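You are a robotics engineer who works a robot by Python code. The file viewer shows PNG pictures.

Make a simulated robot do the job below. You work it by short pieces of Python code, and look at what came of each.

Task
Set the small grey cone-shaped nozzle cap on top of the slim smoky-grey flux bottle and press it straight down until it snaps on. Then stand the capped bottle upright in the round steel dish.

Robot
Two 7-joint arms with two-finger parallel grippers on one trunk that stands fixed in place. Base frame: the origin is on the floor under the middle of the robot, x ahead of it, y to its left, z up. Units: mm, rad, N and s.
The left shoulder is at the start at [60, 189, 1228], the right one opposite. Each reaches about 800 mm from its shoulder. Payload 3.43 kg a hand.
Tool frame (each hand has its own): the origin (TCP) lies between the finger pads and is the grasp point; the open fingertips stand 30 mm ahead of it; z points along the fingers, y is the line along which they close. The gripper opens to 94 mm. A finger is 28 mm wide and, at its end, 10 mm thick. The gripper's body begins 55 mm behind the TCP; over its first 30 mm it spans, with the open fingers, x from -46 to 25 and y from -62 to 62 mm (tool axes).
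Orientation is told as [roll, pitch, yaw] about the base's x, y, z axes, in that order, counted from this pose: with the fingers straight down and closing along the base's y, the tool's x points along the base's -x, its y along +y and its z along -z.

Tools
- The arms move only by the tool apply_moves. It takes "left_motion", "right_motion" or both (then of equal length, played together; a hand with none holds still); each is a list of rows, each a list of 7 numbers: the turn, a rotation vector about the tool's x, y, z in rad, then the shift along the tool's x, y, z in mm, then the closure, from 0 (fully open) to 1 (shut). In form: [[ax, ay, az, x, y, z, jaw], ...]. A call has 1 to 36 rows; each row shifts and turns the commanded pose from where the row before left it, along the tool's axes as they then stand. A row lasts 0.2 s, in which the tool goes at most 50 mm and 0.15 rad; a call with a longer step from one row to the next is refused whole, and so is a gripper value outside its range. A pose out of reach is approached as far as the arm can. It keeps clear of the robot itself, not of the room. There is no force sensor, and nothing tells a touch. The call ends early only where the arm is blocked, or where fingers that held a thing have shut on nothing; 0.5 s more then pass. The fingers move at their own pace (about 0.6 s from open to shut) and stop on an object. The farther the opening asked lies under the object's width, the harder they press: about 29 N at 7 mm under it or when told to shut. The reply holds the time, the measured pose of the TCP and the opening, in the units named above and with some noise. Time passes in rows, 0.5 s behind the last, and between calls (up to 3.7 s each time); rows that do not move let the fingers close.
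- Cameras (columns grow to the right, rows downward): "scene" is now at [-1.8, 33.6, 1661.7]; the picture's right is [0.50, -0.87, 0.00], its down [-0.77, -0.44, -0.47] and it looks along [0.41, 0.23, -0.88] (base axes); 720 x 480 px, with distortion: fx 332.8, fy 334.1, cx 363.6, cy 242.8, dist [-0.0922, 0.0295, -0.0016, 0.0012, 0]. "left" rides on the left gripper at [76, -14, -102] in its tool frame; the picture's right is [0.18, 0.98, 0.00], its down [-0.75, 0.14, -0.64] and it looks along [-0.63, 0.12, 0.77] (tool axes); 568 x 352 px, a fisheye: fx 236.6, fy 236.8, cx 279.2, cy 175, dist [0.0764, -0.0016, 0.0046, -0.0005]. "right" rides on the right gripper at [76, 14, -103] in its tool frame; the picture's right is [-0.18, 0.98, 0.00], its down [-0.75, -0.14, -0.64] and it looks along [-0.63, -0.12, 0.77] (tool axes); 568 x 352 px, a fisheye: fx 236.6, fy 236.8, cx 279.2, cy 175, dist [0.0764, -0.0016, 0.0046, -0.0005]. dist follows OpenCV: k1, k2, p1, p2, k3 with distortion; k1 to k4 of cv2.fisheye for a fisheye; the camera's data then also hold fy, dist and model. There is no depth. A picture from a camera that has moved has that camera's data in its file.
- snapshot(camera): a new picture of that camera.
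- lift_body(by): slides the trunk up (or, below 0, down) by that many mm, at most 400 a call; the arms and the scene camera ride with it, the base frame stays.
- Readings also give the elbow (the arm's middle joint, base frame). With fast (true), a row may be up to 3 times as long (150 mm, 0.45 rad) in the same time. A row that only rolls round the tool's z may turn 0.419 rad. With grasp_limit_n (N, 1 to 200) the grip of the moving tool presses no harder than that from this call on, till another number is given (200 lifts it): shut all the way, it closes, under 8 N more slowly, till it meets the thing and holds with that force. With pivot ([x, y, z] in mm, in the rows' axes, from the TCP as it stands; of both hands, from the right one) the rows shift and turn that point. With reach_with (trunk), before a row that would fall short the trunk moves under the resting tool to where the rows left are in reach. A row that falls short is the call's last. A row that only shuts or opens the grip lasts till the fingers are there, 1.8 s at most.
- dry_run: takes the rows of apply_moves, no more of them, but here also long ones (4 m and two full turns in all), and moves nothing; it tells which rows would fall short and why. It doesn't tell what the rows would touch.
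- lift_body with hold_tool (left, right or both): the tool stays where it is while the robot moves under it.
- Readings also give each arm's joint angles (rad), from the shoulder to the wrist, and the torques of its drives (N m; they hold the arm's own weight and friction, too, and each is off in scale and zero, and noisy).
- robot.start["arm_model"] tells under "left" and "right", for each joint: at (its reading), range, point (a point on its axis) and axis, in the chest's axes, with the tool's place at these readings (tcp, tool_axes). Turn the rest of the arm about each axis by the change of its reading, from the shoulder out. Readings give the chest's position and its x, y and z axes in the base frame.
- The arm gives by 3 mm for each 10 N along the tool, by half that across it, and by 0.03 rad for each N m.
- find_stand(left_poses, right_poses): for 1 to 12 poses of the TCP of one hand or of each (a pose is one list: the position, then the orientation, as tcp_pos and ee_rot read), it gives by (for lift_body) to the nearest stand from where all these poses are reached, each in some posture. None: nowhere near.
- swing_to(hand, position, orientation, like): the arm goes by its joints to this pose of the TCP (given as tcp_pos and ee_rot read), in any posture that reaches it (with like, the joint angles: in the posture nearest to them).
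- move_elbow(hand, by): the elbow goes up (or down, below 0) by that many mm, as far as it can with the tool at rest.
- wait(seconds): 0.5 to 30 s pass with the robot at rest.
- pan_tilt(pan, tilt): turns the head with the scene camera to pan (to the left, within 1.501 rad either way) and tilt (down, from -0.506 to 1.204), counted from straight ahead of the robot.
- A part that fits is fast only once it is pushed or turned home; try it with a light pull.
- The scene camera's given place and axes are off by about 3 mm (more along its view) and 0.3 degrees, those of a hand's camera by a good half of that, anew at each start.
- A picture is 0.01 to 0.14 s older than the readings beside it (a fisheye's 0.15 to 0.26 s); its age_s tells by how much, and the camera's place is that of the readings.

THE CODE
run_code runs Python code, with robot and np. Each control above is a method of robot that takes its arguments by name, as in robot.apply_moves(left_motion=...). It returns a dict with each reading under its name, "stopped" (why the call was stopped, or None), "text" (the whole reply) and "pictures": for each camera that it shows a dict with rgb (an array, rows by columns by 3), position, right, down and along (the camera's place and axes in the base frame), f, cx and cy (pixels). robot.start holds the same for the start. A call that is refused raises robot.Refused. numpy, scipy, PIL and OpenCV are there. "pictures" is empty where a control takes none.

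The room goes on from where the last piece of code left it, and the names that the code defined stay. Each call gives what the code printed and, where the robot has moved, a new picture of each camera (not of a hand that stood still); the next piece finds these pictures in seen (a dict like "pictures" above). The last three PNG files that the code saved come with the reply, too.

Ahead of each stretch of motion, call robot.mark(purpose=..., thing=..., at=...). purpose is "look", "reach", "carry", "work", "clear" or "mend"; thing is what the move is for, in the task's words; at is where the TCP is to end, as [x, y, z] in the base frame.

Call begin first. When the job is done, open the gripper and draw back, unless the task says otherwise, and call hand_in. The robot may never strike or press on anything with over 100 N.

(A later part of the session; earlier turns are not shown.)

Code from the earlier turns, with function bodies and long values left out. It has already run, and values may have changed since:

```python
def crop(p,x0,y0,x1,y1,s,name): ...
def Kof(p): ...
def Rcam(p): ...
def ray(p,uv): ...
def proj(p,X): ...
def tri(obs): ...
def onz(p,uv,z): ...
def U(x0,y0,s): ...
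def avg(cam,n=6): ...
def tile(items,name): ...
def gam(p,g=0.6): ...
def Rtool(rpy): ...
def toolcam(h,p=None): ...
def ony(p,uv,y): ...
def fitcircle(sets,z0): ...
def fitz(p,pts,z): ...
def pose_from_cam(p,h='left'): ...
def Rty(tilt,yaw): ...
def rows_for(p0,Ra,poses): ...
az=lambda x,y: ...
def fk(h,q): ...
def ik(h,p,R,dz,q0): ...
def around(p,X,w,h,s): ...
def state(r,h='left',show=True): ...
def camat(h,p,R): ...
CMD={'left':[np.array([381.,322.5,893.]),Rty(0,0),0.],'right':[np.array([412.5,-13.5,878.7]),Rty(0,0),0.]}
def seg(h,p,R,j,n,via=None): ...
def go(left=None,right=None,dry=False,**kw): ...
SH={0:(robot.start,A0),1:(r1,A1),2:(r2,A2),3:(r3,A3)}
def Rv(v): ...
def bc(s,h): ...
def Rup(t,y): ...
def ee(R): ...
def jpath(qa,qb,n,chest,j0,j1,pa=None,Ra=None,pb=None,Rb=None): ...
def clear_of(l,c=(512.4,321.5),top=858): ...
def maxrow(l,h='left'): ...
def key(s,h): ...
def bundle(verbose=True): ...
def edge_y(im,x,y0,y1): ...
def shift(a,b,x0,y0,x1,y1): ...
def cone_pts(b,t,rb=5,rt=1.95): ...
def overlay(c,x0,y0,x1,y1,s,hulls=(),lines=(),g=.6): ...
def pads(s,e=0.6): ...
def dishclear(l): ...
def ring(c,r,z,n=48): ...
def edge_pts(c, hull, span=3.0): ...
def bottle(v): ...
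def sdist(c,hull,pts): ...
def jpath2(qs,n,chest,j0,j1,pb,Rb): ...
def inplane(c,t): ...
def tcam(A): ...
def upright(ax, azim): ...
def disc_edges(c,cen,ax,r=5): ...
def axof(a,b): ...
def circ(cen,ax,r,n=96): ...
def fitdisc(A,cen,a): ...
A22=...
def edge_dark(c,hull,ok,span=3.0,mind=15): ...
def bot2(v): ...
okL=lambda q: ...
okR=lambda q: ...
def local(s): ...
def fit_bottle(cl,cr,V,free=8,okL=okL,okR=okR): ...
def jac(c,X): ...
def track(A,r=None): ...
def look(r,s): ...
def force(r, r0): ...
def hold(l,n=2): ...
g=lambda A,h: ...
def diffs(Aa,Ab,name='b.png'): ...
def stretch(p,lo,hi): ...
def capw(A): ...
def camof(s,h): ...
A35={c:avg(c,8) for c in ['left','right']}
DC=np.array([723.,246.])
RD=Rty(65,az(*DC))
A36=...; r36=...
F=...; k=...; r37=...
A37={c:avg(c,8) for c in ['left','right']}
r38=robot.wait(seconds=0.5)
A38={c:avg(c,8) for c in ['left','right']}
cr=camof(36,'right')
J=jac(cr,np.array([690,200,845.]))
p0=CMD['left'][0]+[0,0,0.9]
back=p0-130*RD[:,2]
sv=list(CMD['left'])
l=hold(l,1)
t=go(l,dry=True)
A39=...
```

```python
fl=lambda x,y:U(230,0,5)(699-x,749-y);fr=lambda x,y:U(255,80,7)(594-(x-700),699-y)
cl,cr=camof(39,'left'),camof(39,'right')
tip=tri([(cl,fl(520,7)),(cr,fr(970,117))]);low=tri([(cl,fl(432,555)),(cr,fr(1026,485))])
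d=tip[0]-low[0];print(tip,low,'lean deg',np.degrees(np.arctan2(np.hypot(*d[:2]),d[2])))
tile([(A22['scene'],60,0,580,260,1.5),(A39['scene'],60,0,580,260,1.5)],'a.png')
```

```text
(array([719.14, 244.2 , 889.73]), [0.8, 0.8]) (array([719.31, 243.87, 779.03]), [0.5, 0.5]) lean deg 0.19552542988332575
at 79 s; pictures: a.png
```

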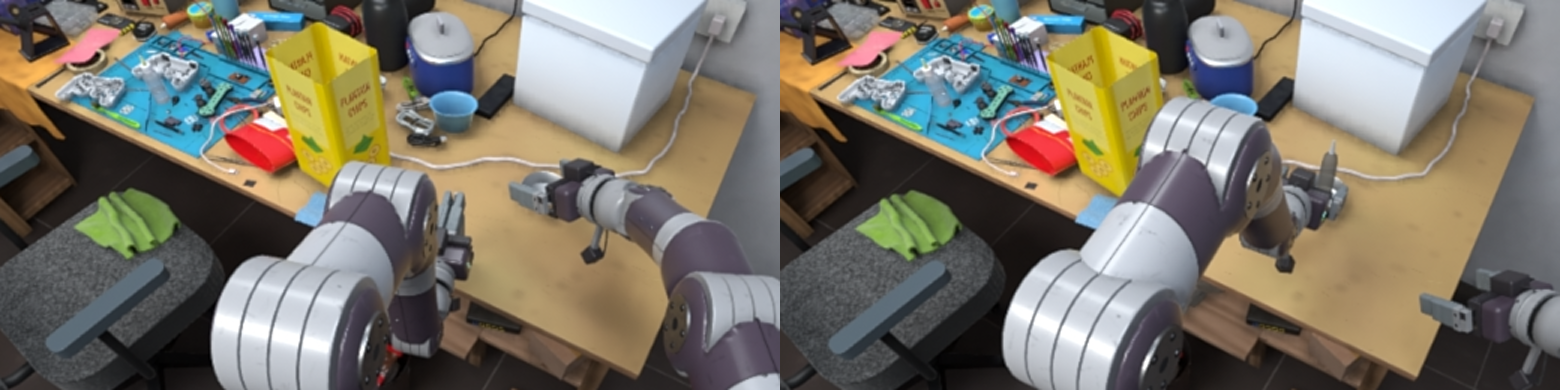

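Request:
hand_in()

```text
Handed in.
```

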